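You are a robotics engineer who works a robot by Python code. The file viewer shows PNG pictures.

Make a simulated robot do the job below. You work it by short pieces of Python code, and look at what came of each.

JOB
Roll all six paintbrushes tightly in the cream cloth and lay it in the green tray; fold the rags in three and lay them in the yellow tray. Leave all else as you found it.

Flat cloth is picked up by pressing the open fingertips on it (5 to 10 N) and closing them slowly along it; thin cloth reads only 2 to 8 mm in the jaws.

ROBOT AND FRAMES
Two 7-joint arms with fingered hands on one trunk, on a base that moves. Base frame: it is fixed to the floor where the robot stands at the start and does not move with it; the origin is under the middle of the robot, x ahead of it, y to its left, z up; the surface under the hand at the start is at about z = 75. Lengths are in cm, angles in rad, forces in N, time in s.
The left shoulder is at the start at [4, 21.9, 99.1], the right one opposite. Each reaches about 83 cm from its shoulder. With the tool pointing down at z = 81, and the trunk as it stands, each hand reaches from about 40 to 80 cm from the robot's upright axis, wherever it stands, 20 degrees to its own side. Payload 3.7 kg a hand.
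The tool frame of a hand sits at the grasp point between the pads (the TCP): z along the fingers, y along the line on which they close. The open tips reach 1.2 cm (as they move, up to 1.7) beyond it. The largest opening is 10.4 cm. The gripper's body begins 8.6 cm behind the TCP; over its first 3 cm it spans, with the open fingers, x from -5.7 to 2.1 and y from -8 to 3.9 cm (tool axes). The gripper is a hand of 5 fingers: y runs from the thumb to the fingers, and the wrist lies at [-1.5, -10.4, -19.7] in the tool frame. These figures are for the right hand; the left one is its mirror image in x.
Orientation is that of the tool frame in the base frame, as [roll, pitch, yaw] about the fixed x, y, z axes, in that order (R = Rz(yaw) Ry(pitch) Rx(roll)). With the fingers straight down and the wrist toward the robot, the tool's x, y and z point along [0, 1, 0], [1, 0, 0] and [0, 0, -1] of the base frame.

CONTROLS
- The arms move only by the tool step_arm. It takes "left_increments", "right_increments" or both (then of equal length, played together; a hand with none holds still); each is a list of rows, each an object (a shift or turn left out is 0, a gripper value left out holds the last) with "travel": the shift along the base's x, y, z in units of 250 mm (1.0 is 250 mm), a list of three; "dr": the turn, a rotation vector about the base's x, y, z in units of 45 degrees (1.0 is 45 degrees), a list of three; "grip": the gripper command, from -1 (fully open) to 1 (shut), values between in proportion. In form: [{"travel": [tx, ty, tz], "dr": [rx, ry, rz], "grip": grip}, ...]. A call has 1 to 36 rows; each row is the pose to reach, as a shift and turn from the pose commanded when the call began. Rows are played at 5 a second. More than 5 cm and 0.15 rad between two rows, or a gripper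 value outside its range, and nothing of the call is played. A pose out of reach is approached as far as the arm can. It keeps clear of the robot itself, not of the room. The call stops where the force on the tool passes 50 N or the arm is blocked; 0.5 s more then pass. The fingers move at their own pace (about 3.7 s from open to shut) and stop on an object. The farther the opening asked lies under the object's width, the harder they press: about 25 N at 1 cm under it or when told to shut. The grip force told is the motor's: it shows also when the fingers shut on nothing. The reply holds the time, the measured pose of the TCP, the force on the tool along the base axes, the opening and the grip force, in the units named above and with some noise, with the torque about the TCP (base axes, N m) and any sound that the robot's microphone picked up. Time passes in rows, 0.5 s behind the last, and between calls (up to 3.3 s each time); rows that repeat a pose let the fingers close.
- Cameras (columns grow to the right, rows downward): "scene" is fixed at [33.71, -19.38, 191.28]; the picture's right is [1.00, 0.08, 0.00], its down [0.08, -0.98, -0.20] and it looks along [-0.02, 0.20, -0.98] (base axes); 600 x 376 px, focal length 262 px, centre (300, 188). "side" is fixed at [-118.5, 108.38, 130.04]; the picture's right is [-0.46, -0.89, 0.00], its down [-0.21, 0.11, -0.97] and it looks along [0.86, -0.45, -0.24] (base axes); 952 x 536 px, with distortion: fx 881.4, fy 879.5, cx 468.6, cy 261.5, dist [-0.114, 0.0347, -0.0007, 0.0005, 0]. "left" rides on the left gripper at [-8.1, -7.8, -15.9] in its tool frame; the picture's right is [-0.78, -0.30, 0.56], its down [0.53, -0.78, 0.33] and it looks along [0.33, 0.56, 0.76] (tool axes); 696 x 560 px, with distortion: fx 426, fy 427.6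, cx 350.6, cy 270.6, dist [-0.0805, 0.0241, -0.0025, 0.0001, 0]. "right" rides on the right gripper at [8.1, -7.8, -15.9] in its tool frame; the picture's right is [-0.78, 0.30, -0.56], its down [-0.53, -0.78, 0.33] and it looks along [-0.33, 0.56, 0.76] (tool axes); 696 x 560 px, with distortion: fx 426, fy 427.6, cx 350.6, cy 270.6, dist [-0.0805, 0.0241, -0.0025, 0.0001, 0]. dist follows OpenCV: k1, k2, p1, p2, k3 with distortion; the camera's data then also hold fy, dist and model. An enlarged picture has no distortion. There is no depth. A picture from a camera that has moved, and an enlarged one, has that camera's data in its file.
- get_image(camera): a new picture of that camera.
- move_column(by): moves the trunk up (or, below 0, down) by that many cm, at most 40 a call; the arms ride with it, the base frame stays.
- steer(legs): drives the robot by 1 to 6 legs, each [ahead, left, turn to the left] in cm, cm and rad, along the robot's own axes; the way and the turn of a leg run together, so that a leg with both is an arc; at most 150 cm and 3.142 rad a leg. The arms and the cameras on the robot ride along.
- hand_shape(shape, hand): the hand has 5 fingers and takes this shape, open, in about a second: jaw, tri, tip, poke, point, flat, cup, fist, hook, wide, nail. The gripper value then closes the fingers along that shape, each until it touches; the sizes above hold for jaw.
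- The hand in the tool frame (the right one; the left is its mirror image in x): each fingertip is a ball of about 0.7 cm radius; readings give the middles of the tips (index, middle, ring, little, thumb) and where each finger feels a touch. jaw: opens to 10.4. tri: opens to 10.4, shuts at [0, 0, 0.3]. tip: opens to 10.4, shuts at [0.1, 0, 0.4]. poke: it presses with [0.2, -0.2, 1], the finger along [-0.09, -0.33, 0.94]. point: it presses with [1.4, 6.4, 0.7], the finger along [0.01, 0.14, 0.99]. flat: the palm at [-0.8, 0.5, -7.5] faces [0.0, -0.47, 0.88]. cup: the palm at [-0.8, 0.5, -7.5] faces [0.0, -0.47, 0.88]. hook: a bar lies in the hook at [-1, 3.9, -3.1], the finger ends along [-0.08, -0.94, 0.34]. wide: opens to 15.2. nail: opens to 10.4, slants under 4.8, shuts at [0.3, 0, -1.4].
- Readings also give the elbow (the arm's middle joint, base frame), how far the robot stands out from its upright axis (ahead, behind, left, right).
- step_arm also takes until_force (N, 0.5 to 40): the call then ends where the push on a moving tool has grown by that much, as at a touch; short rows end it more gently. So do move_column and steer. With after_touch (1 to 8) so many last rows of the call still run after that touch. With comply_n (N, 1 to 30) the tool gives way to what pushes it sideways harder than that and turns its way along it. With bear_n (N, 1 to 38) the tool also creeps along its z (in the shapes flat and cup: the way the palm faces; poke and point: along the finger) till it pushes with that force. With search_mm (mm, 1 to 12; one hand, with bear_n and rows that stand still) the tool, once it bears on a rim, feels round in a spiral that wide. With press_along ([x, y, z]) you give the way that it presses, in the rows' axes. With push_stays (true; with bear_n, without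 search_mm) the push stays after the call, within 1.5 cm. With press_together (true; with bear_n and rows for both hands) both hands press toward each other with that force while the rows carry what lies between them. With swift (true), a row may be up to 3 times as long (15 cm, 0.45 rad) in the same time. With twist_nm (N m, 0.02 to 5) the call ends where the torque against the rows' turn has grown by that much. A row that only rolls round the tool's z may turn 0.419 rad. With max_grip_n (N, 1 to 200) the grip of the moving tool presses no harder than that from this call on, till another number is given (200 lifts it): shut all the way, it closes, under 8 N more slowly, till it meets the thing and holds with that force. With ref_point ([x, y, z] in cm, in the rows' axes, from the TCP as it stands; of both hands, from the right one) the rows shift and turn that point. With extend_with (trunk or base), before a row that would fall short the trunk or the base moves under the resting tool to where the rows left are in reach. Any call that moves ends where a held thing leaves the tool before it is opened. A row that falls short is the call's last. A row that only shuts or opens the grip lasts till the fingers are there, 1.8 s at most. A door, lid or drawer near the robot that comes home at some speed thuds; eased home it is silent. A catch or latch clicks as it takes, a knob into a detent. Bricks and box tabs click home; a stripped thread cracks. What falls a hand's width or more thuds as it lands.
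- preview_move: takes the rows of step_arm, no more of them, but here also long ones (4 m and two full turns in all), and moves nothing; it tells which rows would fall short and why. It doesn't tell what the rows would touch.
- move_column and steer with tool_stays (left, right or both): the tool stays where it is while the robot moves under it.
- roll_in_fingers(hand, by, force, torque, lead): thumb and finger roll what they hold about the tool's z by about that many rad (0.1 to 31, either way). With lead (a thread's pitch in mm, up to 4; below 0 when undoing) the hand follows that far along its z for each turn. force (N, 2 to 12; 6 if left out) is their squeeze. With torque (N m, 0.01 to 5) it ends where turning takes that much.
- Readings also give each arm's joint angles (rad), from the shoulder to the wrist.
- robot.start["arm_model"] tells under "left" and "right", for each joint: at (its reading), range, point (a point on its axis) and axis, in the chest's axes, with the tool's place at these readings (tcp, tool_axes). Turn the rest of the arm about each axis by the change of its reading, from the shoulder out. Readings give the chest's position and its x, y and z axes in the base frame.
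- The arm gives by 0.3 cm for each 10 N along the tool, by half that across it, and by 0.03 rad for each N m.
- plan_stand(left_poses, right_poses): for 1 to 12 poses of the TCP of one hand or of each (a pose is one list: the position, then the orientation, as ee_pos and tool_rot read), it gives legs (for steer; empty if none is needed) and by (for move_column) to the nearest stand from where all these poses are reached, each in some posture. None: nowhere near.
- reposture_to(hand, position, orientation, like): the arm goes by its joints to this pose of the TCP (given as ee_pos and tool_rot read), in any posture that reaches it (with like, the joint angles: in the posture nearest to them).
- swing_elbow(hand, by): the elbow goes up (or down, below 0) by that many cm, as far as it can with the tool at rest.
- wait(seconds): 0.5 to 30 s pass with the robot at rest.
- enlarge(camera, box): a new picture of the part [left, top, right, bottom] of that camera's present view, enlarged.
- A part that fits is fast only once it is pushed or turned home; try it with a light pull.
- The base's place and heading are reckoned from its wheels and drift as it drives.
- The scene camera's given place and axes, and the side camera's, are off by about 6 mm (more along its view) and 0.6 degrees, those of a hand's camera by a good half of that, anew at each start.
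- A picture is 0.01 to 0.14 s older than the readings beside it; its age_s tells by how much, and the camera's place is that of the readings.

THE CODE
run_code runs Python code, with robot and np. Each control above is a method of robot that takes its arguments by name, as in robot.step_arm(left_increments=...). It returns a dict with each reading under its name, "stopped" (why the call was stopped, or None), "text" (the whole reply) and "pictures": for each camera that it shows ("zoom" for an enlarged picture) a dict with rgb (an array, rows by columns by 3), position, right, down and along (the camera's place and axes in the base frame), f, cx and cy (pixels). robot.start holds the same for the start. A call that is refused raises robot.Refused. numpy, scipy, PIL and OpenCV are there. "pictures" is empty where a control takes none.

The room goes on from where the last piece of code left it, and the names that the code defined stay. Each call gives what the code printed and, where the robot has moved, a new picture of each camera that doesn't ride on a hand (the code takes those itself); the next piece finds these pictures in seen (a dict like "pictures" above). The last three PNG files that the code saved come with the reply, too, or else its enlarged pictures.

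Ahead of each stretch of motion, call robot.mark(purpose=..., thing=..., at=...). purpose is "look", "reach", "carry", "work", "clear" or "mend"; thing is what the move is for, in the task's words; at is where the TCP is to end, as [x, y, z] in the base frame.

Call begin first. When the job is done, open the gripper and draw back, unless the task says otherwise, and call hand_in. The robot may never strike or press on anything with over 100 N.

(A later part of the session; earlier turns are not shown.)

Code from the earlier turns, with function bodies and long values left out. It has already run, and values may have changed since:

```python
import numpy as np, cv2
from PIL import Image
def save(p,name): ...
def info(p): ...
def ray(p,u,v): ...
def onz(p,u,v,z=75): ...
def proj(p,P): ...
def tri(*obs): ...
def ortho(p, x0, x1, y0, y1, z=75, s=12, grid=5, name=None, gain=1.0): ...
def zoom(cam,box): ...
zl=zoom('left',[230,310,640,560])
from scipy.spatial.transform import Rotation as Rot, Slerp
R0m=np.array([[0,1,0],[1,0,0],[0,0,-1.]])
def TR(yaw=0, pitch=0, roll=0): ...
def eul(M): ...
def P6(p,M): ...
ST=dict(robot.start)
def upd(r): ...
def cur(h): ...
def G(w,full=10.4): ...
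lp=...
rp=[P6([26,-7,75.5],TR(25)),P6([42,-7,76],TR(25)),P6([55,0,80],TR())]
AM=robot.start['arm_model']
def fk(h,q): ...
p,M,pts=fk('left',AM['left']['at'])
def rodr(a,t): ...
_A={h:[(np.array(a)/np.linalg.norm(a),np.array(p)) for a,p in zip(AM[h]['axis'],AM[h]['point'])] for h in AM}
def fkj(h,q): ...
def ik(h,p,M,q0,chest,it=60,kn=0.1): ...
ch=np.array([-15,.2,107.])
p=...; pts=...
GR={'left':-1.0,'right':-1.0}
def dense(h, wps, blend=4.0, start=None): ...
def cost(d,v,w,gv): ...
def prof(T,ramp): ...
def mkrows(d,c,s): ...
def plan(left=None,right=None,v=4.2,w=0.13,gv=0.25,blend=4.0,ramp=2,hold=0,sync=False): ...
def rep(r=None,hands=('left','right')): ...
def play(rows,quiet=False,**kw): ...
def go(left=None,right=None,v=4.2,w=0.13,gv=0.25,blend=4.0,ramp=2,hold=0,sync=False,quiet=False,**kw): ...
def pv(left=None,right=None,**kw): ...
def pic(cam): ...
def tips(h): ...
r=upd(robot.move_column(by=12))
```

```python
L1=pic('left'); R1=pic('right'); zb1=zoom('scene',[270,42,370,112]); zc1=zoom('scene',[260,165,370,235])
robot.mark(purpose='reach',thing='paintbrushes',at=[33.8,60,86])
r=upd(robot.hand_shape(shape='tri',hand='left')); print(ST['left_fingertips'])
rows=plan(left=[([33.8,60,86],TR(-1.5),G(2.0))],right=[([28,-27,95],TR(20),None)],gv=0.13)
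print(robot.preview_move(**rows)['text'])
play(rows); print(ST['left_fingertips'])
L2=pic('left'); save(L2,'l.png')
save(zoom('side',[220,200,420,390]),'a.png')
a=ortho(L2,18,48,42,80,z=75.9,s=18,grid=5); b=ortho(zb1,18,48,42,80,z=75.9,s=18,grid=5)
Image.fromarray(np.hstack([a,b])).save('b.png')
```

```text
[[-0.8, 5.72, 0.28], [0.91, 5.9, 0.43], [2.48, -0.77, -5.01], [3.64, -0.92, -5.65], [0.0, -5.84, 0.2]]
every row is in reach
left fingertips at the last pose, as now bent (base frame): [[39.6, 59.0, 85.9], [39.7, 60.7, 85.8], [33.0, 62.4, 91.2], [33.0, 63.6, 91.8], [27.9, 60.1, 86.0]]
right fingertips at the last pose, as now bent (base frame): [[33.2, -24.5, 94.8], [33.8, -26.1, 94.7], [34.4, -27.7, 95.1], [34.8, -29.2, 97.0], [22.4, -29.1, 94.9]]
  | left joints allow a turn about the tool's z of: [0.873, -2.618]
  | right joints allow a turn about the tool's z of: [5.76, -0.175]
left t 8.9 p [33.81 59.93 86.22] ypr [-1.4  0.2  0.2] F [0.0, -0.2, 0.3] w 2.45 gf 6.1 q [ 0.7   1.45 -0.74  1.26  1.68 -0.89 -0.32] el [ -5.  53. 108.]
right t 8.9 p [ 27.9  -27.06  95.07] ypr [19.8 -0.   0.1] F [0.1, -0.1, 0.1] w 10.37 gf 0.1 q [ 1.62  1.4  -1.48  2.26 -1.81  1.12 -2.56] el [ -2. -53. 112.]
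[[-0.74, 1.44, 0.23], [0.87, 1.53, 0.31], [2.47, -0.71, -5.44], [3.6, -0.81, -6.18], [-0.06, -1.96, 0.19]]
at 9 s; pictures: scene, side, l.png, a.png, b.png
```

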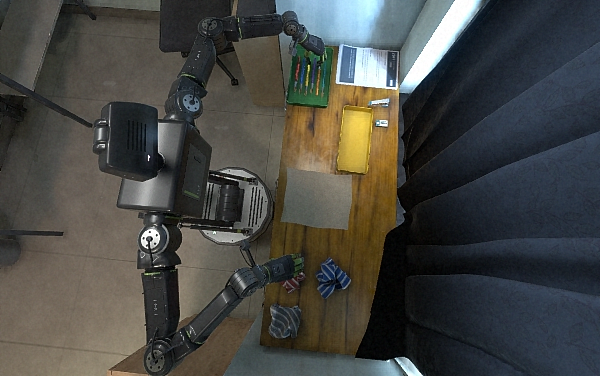

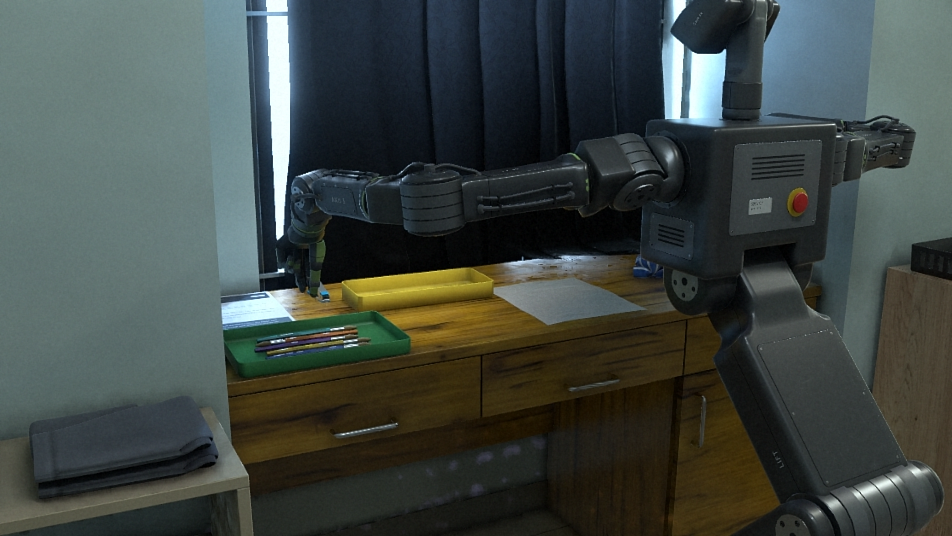

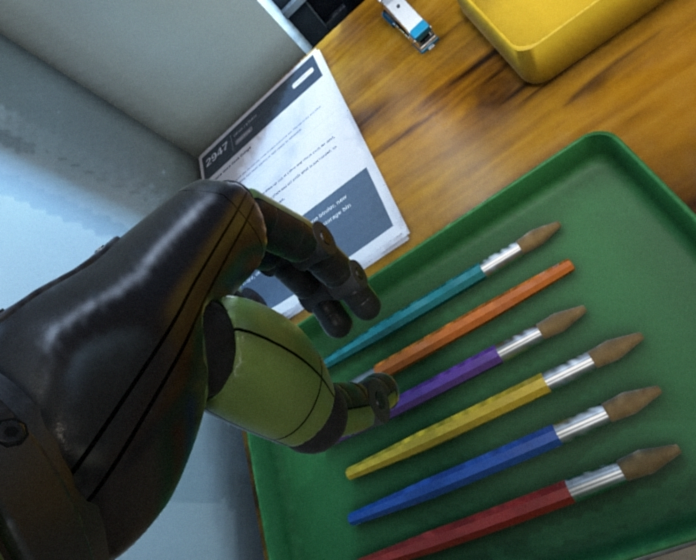

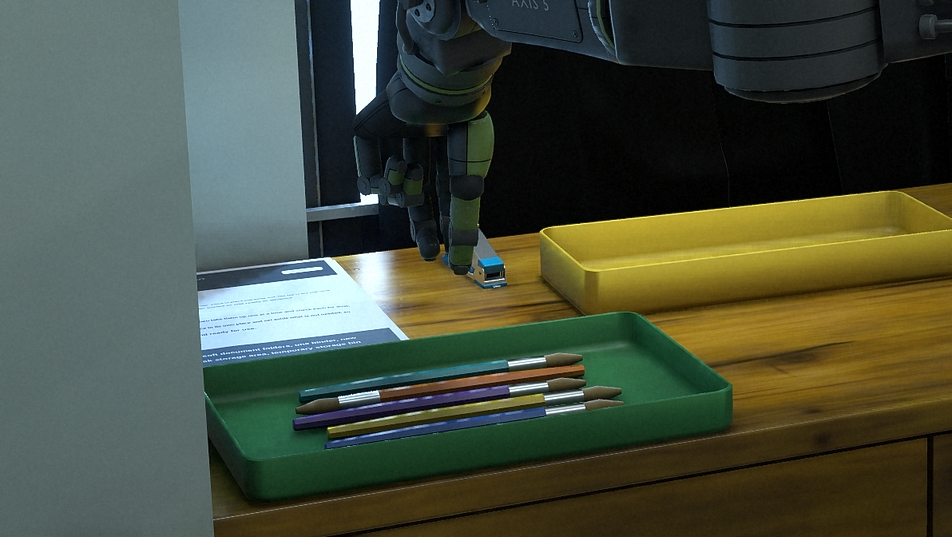

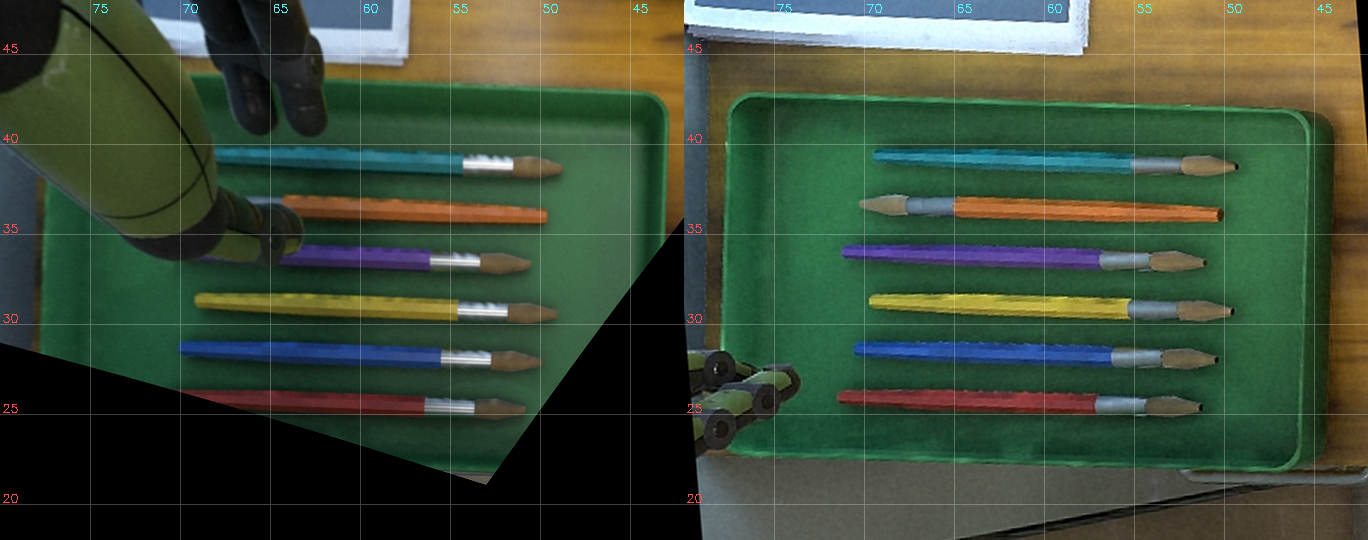

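```python
r=robot.get_image(camera='left'); print(r['text']); print(r.keys())
z=zoom('left',[270,230,450,450]); im=np.array(z['rgb']).copy()
p,M=cur('left')
for t in [[-0.74,1.65,0.23],[0.87,1.7,0.31],[-0.06,-1.7,0.19]]:
    P=p+M@np.array(t); uv=proj(z,P); d=(P-z['position'])@z['along']; cv2.circle(im,tuple(int(a) for a in uv),int(z['f']*0.7/d),(255,0,0),1)
Image.fromarray(im).save('a.png')
# triangulate brush tips for their height
print(tri((L2,562,224),(L1,*proj(L1,onz(L2,562,224,75.9))),))
save(L1,'b.png'); 
print(tri((L2,643,334),(zl,466,382)), tri((L2,662,389),(zl,478,445)), tri((L2,348,473),(zl,156,495)))
```

```text
taken
dict_keys(['stopped', 'text', 'taken', 'pictures'])
(array([38.47363353, 48.66420333, 75.88990663]), [0.0, 0.0])
(array([30.49149861, 49.04969426, 76.44817067]), [0.05, 0.05]) (array([27.87676156, 49.91789773, 76.30063326]), [0.1, 0.1]) (array([31.26974132, 68.52274318, 76.79266319]), [0.12, 0.12])
at 9 s; pictures: a.png, b.png
```

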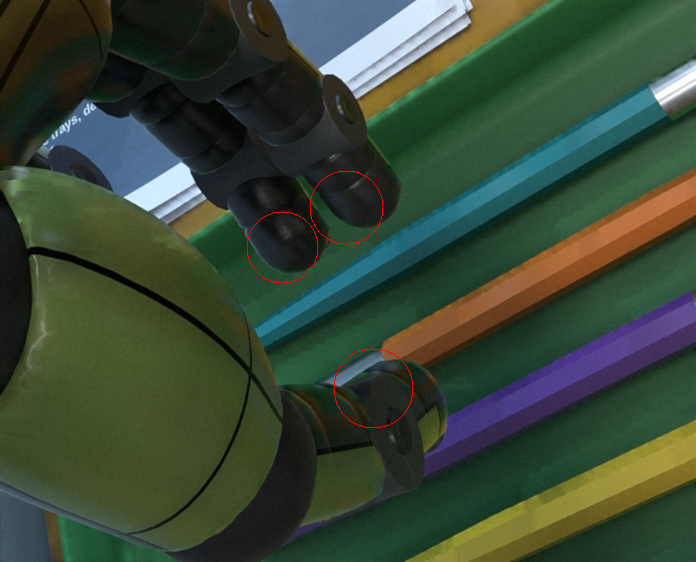

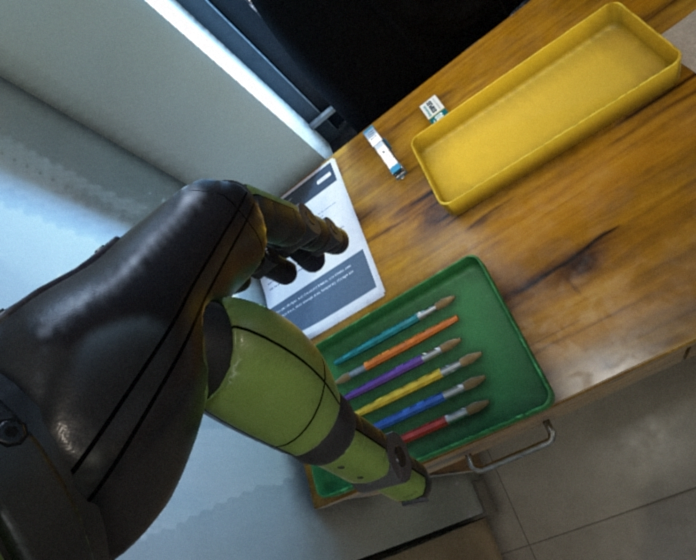

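```python
robot.mark(purpose='reach',thing='purple paintbrush',at=[33.7,60.5,76.3])
go(left=[([33.7,60.4,79.0],TR(-2),G(1.7))],v=3,hold=1); print(ST['left_fingertips'])
def tipview(h,box,name,extra=()):
    z=zoom(h,box); im=np.array(z['rgb']).copy()
    for P in tips(h):
        uv=proj(z,P); d=(P-z['position'])@z['along']; cv2.circle(im,tuple(int(a) for a in uv),int(z['f']*0.7/d),(255,0,0),1); 
    for P in extra:
        uv=proj(z,P); cv2.drawMarker(im,tuple(int(a) for a in uv),(0,255,255),cv2.MARKER_CROSS,10,1)
    Image.fromarray(im).save(name); return z
z=tipview('left',[270,230,450,450],'a.png'); print([proj(z,P).round() for P in tips('left')], z['f'])
L3=pic('left'); save(L3,'l.png')
save(zoom('side',[240,280,400,380]),'b.png')
```

```text
| left joints allow a turn about the tool's z of: [0.698, -2.618]
left t 10.6 p [33.65 60.39 78.96] ypr [-1.9 -0.2 -0. ] F [0.0, -0.3, 0.0] w 1.98 gf 0.1 q [ 0.58  1.37 -0.77  1.17  1.75 -0.74 -0.45] el [ -4.  53. 106.]
[[-0.93, 1.6, 0.44], [0.97, 1.54, 0.4], [2.47, -0.71, -5.44], [3.71, -0.78, -6.18], [0.02, -1.75, 0.31]]
[array([361., 208.]), array([283., 260.]), array([  9., 355.]), array([-90., 391.]), array([375., 396.])] 1072.3
at 11 s; pictures: scene, side, a.png, l.png, b.png
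```

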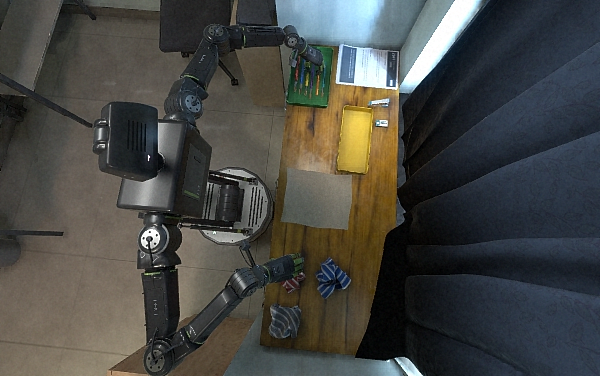

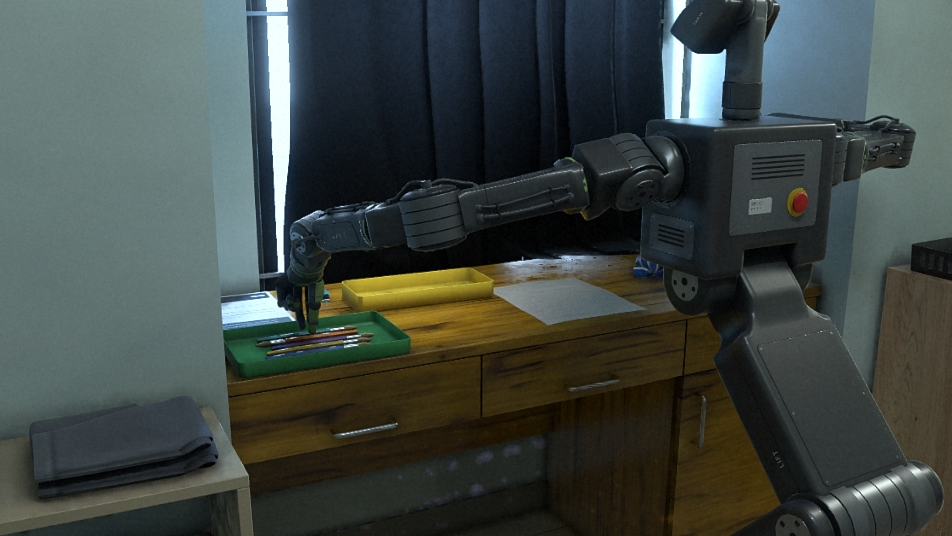

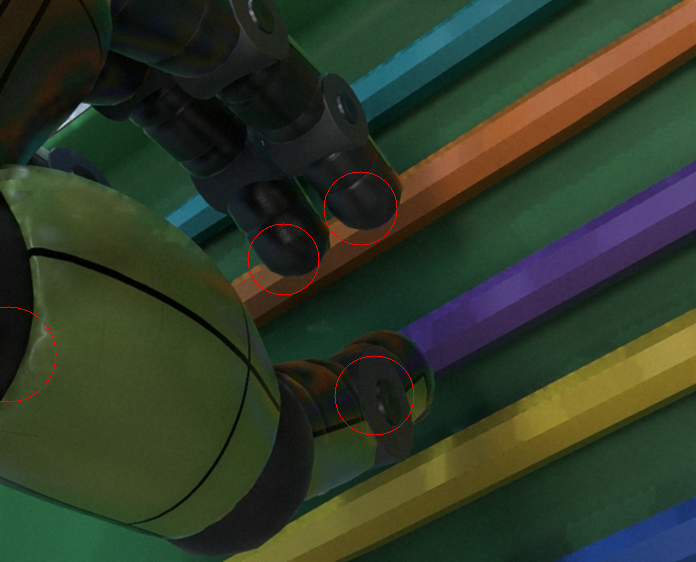

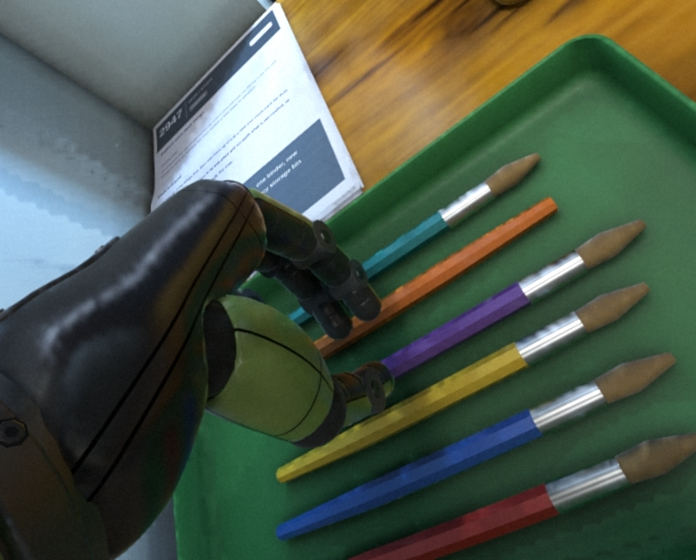

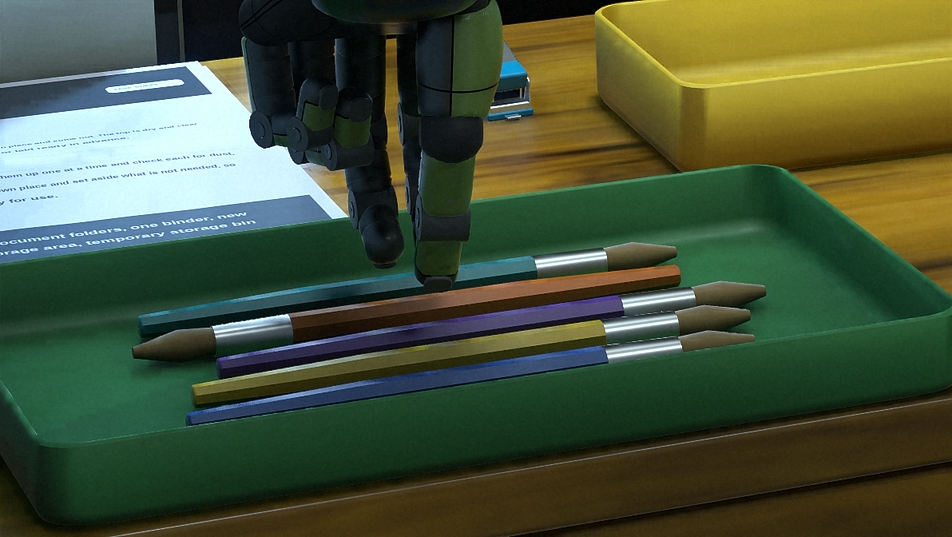

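```python
a=ortho(L2,18,48,42,80,z=76.2,s=18,grid=5); b=ortho(L3,18,48,42,80,z=76.2,s=18,grid=5)
Image.fromarray(np.hstack([a,b])).save('b.png')
save(zoom('scene',[270,42,370,112]),'a.png')
print(r['text'] if False else '')
```

```text
at 11 s; pictures: b.png, a.png
```

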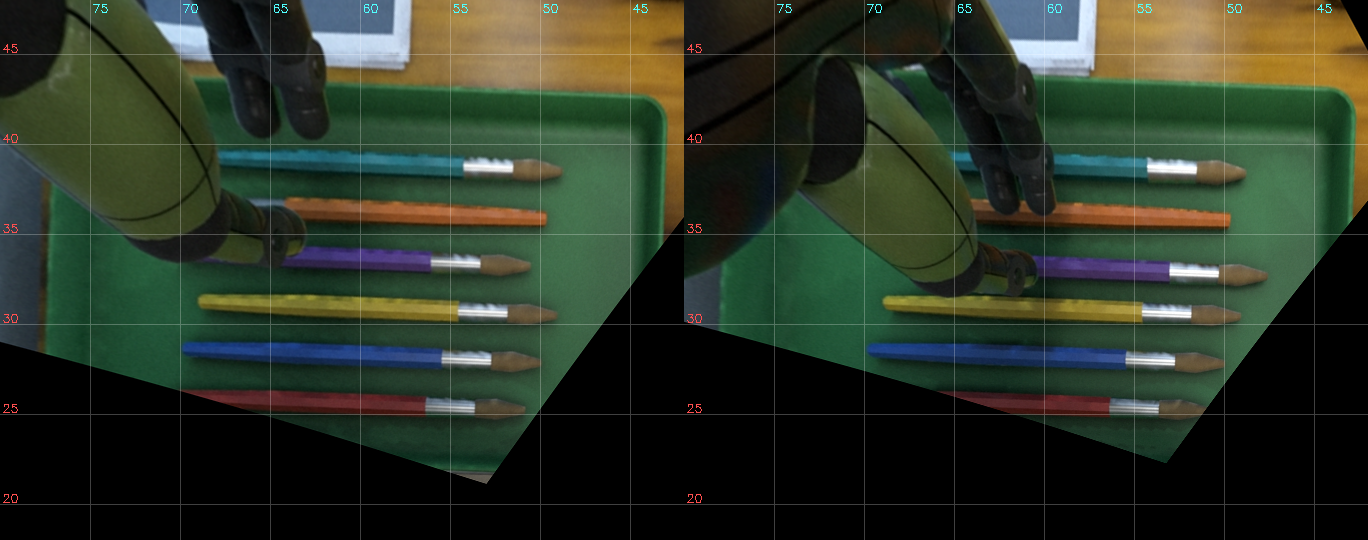

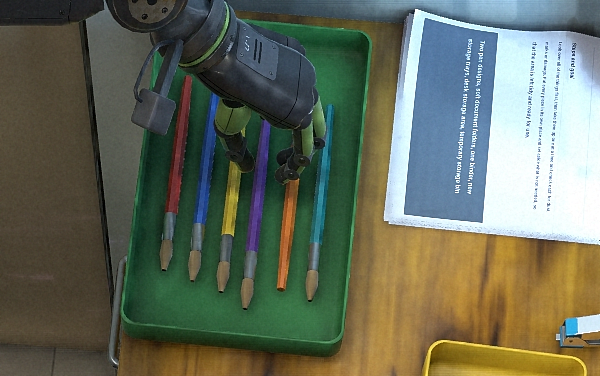

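```python
robot.mark(purpose='reach',thing='orange paintbrush',at=[35.95,60.3,76.5])
go(left=[([35.95,60.3,78.8],TR(-2),None),([35.95,60.3,75.9],None,None)],v=1.0,blend=0.8,ramp=1,until_force=2.5)
print(ST['left_fingertips'])
z=tipview('left',[250,200,500,450],'a.png')
```

```text
STOPPED: stopped in row 6 (left hand): the force on the tool changed by as much as was asked; the commanded pose now lies on the row's line, as far along as the tool got
  | left joints allow a turn about the tool's z of: [0.524, -2.269]
  | stopped in row 6 (left hand): the force on the tool changed by as much as was asked; the commanded pose now lies on the row's line, as far along as the tool got
left t 13.3 p [35.94 60.28 76.29] ypr [-2.2 -0.2  0. ] F [-0.1, -0.5, 1.3] w 2.0 gf 0.0 q [ 0.64  1.24 -0.75  1.02  1.7  -0.76 -0.52] el [ -1.  51. 103.]
[[-0.93, 1.6, 0.44], [0.97, 1.54, 0.4], [2.47, -0.71, -5.44], [3.71, -0.78, -6.18], [0.02, -1.75, 0.31]]
at 13 s; pictures: scene, side, a.png
```

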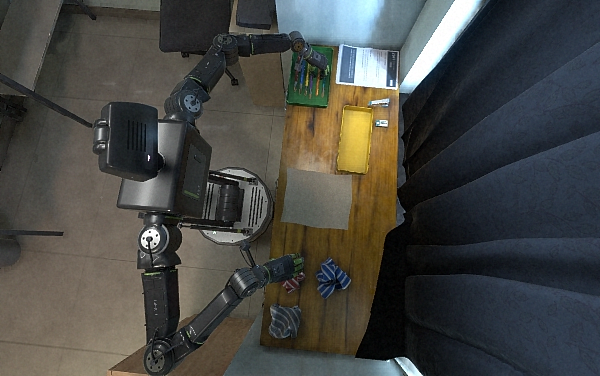

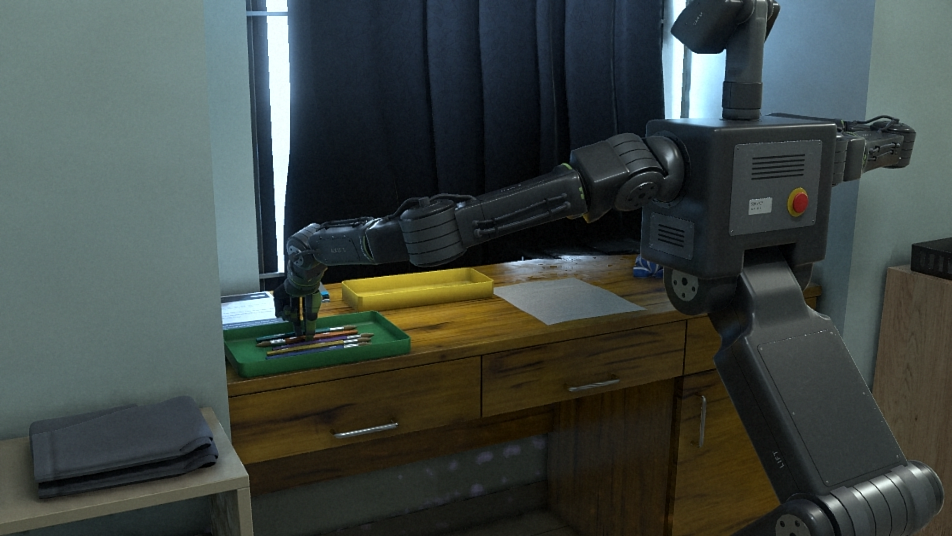

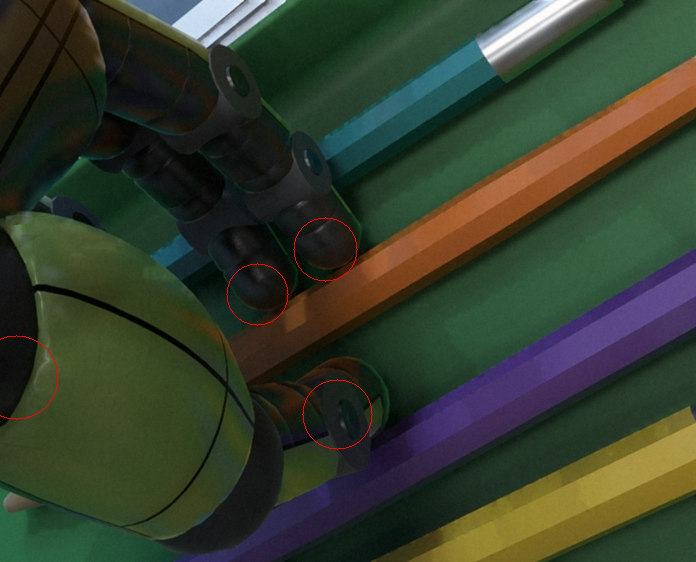

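```python
def grip(h,g,n=1,dz=0,quiet=False,**kw):
    hs=[h] if isinstance(h,str) else h
    return play({x+'_increments':[{'travel':[0,0,dz/25],'dr':[0,0,0],'grip':g}]*n for x in hs},quiet=quiet,**kw)
r=grip('left',1.0,n=2,dz=0.05,max_grip_n=8); print(ST['left_fingertips'])
print([k for k in r if 'touch' in k],[r[k] for k in r if 'touch' in k])
z=tipview('left',[250,200,500,450],'a.png')
```

```text
| left joints allow a turn about the tool's z of: [0.524, -2.269]
left t 14.9 p [36.01 60.27 76.57] ypr [-2.2 -0.3  0. ] F [0.1, -0.2, 3.9] w 0.58 gf 5.0 q [ 0.64  1.24 -0.75  1.02  1.7  -0.77 -0.51] el [ -1.  51. 103.]
[[-0.85, 0.89, 0.38], [0.79, 0.69, 0.39], [2.47, -0.78, -6.11], [3.61, -0.65, -6.7], [-0.01, -1.1, 0.27]]
['left_touch'] [[[-0.95, 0.47, 0.82], [0.81, 0.37, 0.8], None, None, [-0.01, -0.68, 0.71]]]
at 15 s; pictures: scene, side, a.png
```

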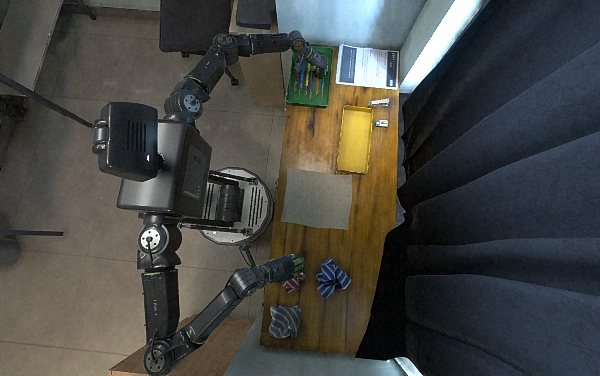

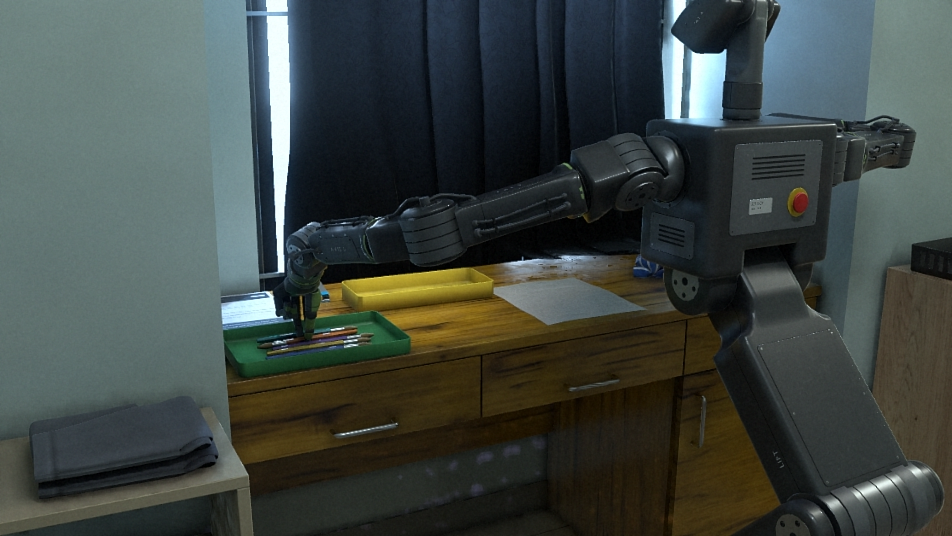

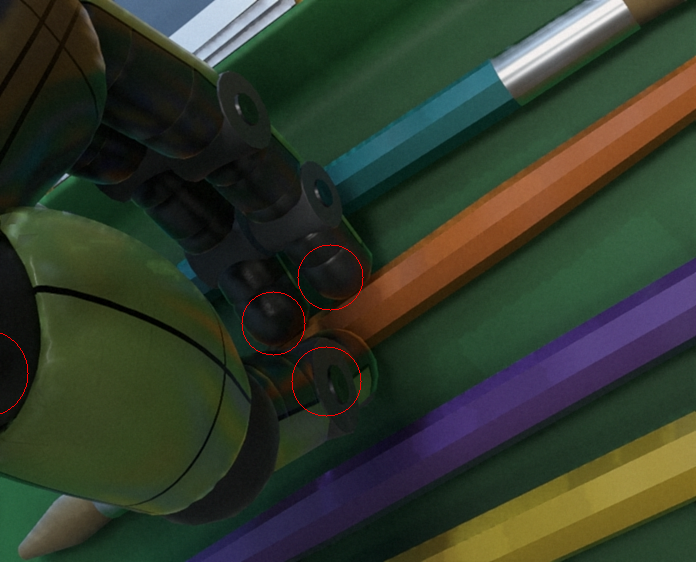

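```python
for a,b in [((348,473),(279,475)),((350,519),(280,535)),((561,225),(539,156)),((572,266),(553,205)),((643,335),(649,287)),((662,390),(675,358))]:
    print(tri((L2,*a),(L3,*b)))
save(zoom('side',[240,280,400,380]),'b.png')
L4=pic('left'); 
ortho(L4,24,46,44,74,z=76.0,s=25,grid=2,name='c.png'); print(tips('left').round(2))
```

```text
(array([31.35928833, 69.02862633, 75.8658785 ]), [0.03, 0.03])
(array([28.64528886, 70.19644926, 75.53138511]), [0.08, 0.08])
(array([38.33543503, 48.79048321, 76.14639637]), [0.01, 0.01])
(array([35.82059416, 49.73543725, 75.89715168]), [0.02, 0.02])
(array([30.57942716, 48.93298923, 75.38178086]), [0.02, 0.02])
(array([27.81105492, 49.86368397, 75.44869193]), [0.01, 0.01])
[[36.87 59.39 76.19]
 [36.73 61.03 76.18]
 [35.3  62.77 82.68]
 [35.47 63.9  83.27]
 [34.91 60.3  76.29]]
at 15 s; pictures: b.png, c.png
```

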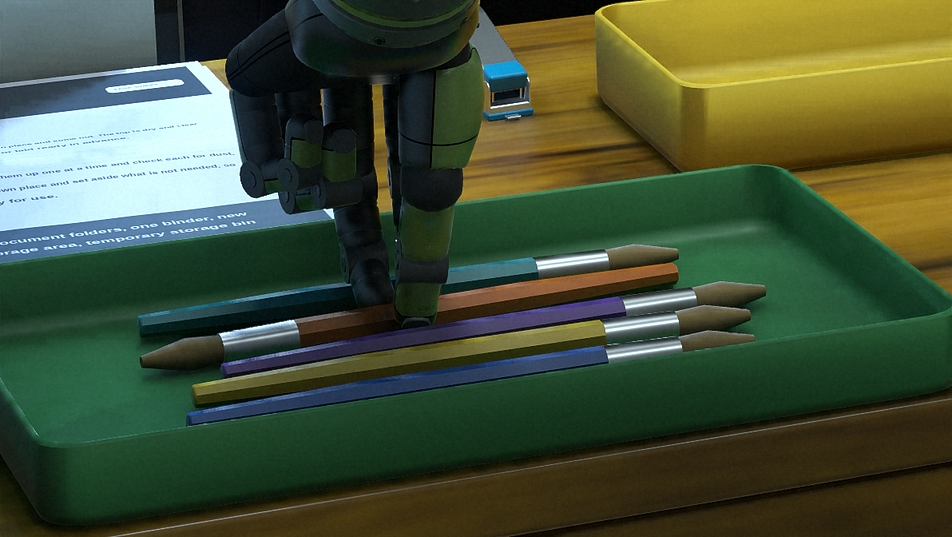

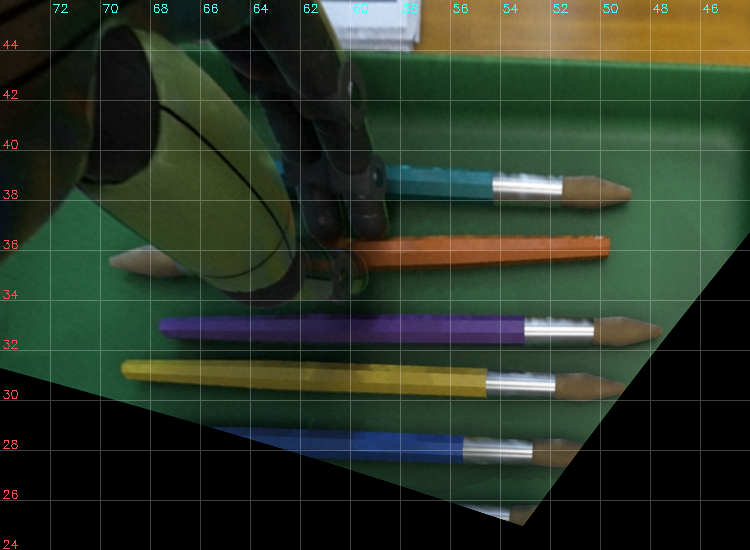

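```python
robot.mark(purpose='carry',thing='orange paintbrush',at=[37,0,76.3])
r=go(left=[([36.0,60.27,79.5],None,None)],v=0.8,ramp=1); print(ST['left_fingertips'],r.get('left_touch'))
z=tipview('left',[200,150,600,500],'a.png'); save(zoom('side',[240,280,400,380]),'b.png')
```

```text
STOPPED: stopped in row 4 (left hand): the held thing left the tool; the commanded pose is now the measured one
  | left joints allow a turn about the tool's z of: [0.524, -2.269]
  | stopped in row 4 (left hand): the held thing left the tool; the commanded pose is now the measured one
left t 16.0 p [35.98 60.29 78.76] ypr [-2.4  0.  -0.1] F [-0.2, 0.0, 0.3] w 0.0 gf 3.9 q [ 0.67  1.27 -0.74  1.06  1.67 -0.81 -0.48] el [ -1.  52. 104.]
[[-0.92, 0.56, 0.46], [0.81, 0.45, 0.38], [2.49, -0.63, -5.64], [3.7, -0.98, -6.24], [0.01, -0.67, 0.33]] None
at 16 s; pictures: scene, side, a.png, b.png
```

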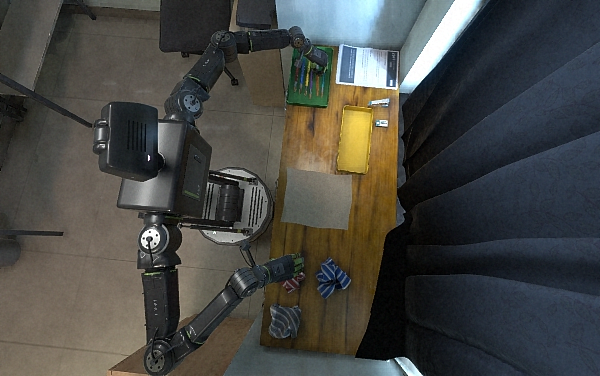

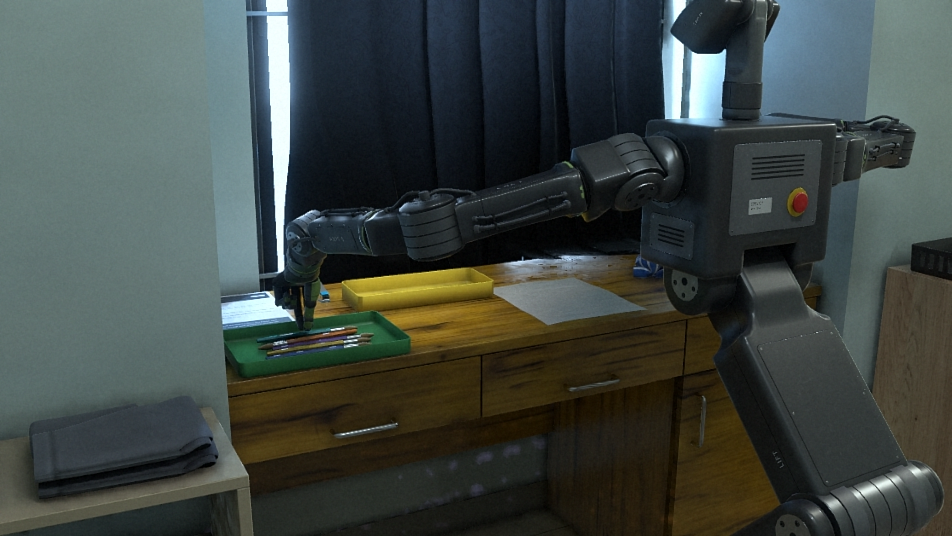

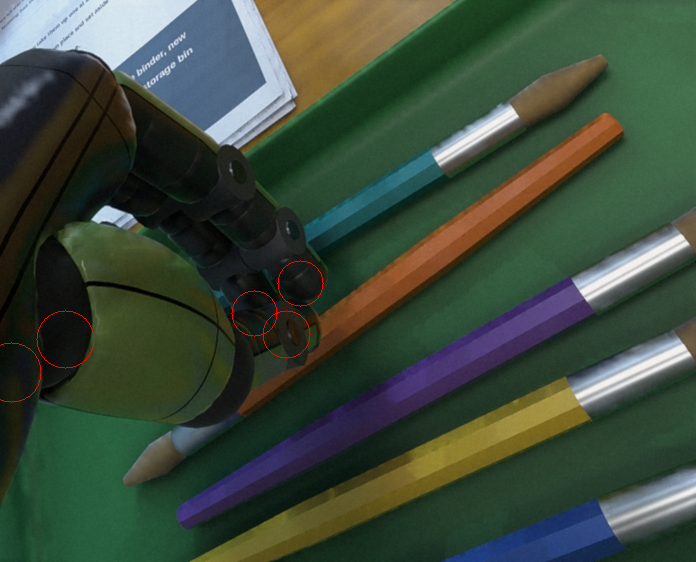

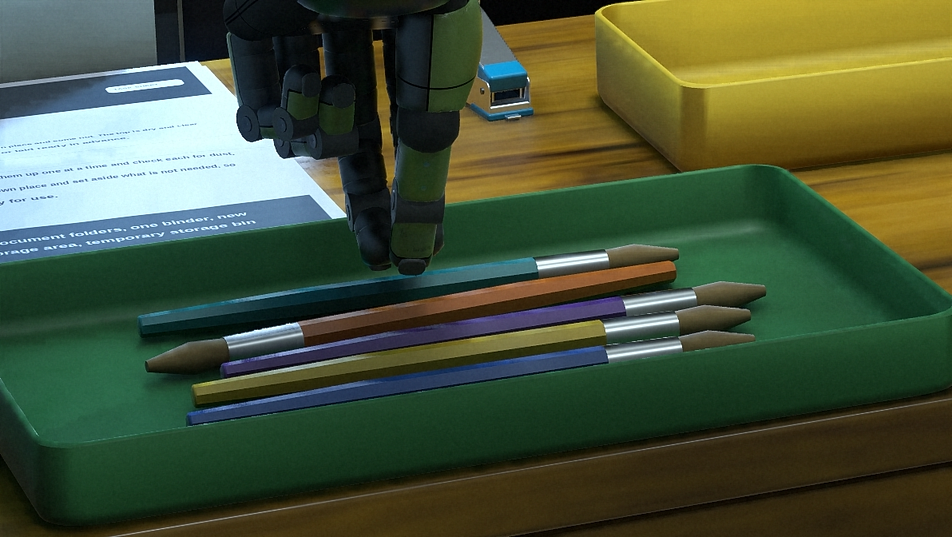

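```python
robot.mark(purpose='mend',thing='orange paintbrush',at=[35.7,60.0,76])
go(left=[([35.8,60.1,81.0],TR(1),None)],v=2,ramp=1,quiet=True)
r=upd(robot.hand_shape(shape='nail',hand='left')); GR['left']=-1; print(ST['left_fingertips'])
r=grip('left',G(2.2),n=2); print(ST['left_fingertips'])
z=tipview('left',[200,150,600,500],'a.png'); save(zoom('side',[240,260,400,380]),'b.png')
L5=pic('left'); ortho(L5,24,46,44,74,z=75.7,s=25,grid=2,name='c.png')
```

```text
[[-0.2, 5.73, 0.31], [0.97, -0.62, -4.36], [2.41, -0.64, -5.65], [3.69, -0.83, -6.24], [-0.05, -5.73, 0.27]]
  | left joints allow a turn about the tool's z of: [0.698, -2.269]
left t 20.3 p [35.78 60.14 80.98] ypr [ 0.7  0.1 -0.2] F [0.0, -0.2, -0.1] w 2.27 gf 0.0 q [ 0.68  1.32 -0.75  1.14  1.62 -0.82 -0.33] el [ -2.  52. 105.]
[[-0.32, 1.9, -1.41], [0.97, -0.3, -4.68], [2.53, -0.75, -5.45], [3.65, -0.88, -6.12], [-0.17, -1.91, -1.5]]
at 20 s; pictures: scene, side, a.png, b.png, c.png
```

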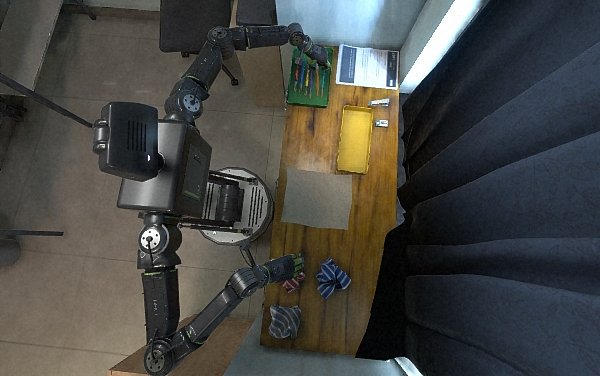

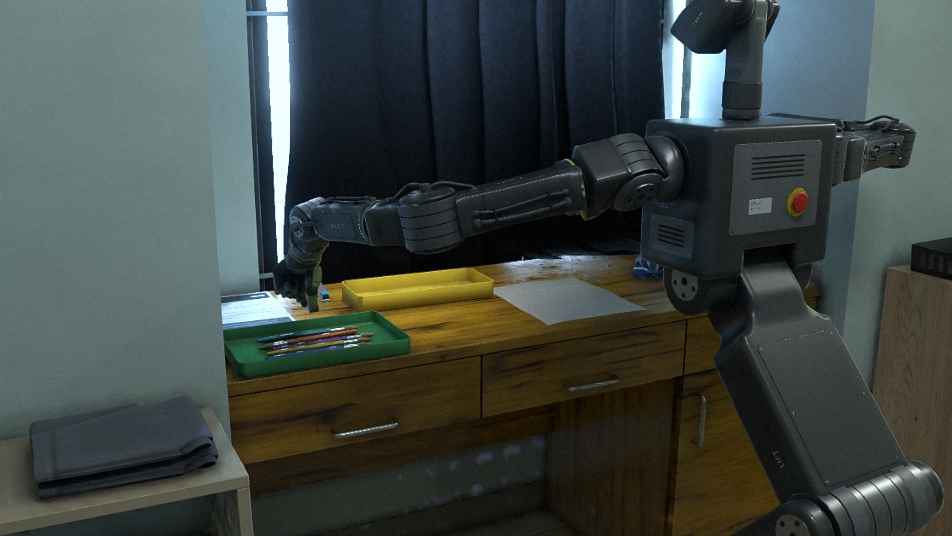

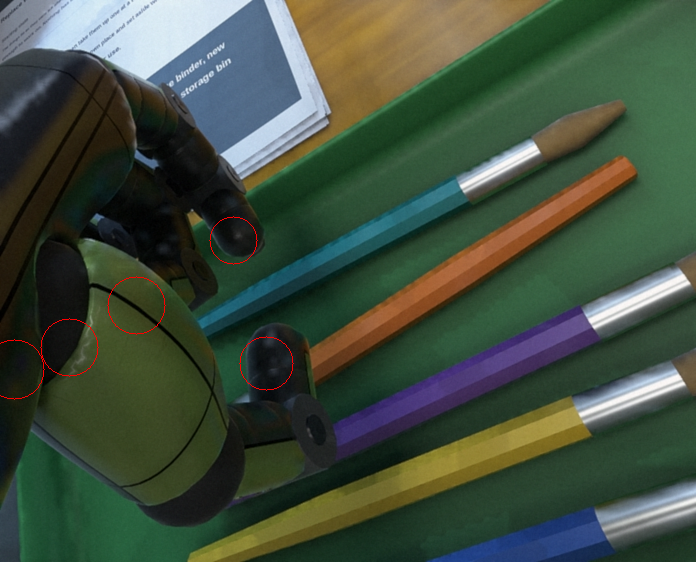

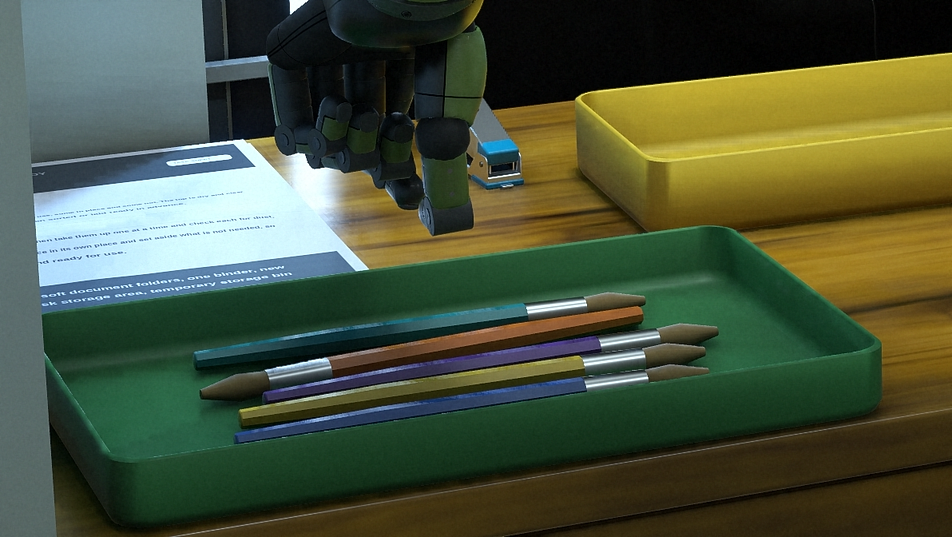

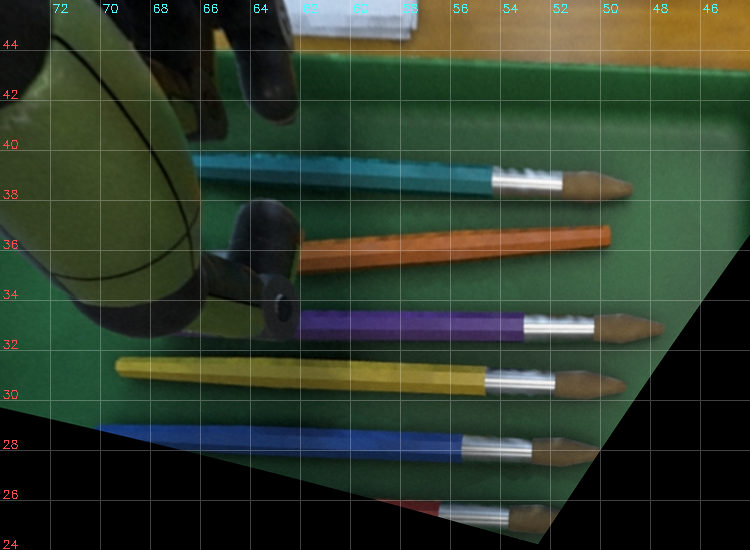

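```python
def toolplane(p,h,u,v,x):
    o,d=ray(p,u,v); P,M=cur(h); o=M.T@(o-P); d=M.T@d; return (o+d*(x-o[0])/d[0]).round(2)
z=zoom('left',[220,170,430,460]); save(z,'a.png')
z0=zoom('left',[200,150,600,500])
print('thumb tip',toolplane(z0,'left',274,349,-0.17),'IP',toolplane(z0,'left',314,429,-1.0),'idx tip',toolplane(z0,'left',237,233,-0.3),'DIP',toolplane(z0,'left',230,172,-1.1),'PIP',toolplane(z0,'left',176,104,-1.2))
save(zoom('side',[260,255,340,320]),'b.png')
save(zoom('scene',[290,40,345,75]),'c.png')
```

```text
thumb tip [-0.17 -1.39 -0.88] IP [-1.   -3.99 -1.8 ] idx tip [-0.3   2.3  -1.04] DIP [-1.1   3.78 -1.74] PIP [-1.2   5.33 -3.77]
at 20 s; pictures: a.png, b.png, c.png
```

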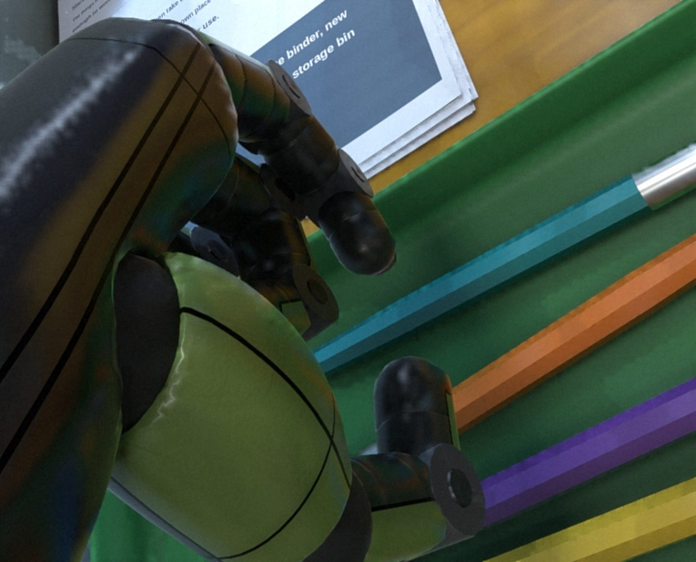

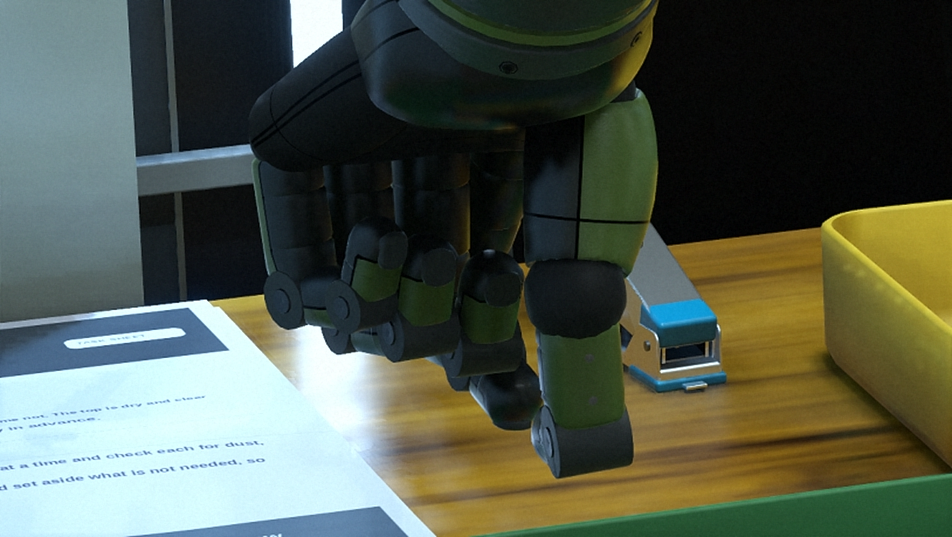

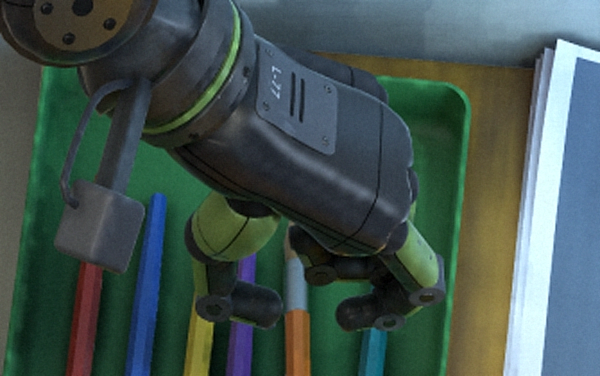

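```python
robot.mark(purpose='mend',thing='orange paintbrush',at=[35.8,60.1,76])
r=upd(robot.hand_shape(shape='tri',hand='left')); GR['left']=-1
r=grip('left',G(1.4),n=2); print(ST['left_fingertips'])
r=go(left=[([35.8,60.1,78.0],TR(2,-2),None),([35.8,60.1,76.6],None,None)],v=1.5,blend=0.8,ramp=1); print(ST['left_fingertips'],r.get('left_touch'))
z=tipview('left',[250,200,500,450],'a.png'); save(zoom('side',[260,290,360,360]),'b.png')
```

```text
| left joints allow a turn about the tool's z of: [0.698, -2.269]
left t 23.6 p [35.78 60.14 80.98] ypr [ 0.7  0.1 -0.2] F [0.1, 0.0, -0.2] w 1.33 gf 0.0 q [ 0.68  1.32 -0.75  1.14  1.62 -0.82 -0.33] el [ -2.  52. 105.]
[[-0.78, 1.14, 0.27], [0.88, 1.17, 0.34], [2.47, -0.73, -5.62], [3.62, -0.81, -6.22], [0.04, -1.29, 0.33]]
  | left joints allow a turn about the tool's z of: [0.698, 0.0]
left t 24.8 p [35.77 60.13 76.54] ypr [ 2.2 -2.1  0.2] F [-0.1, -0.2, -0.1] w 1.46 gf 0.1 q [ 0.58  1.29 -0.76  1.12  1.64 -0.66 -0.35] el [ -2.  52. 103.]
[[-0.76, 1.3, 0.37], [0.88, 1.51, 0.37], [2.5, -0.68, -5.51], [3.67, -0.81, -6.22], [0.0, -1.54, 0.33]] None
at 25 s; pictures: scene, side, a.png, b.png
```

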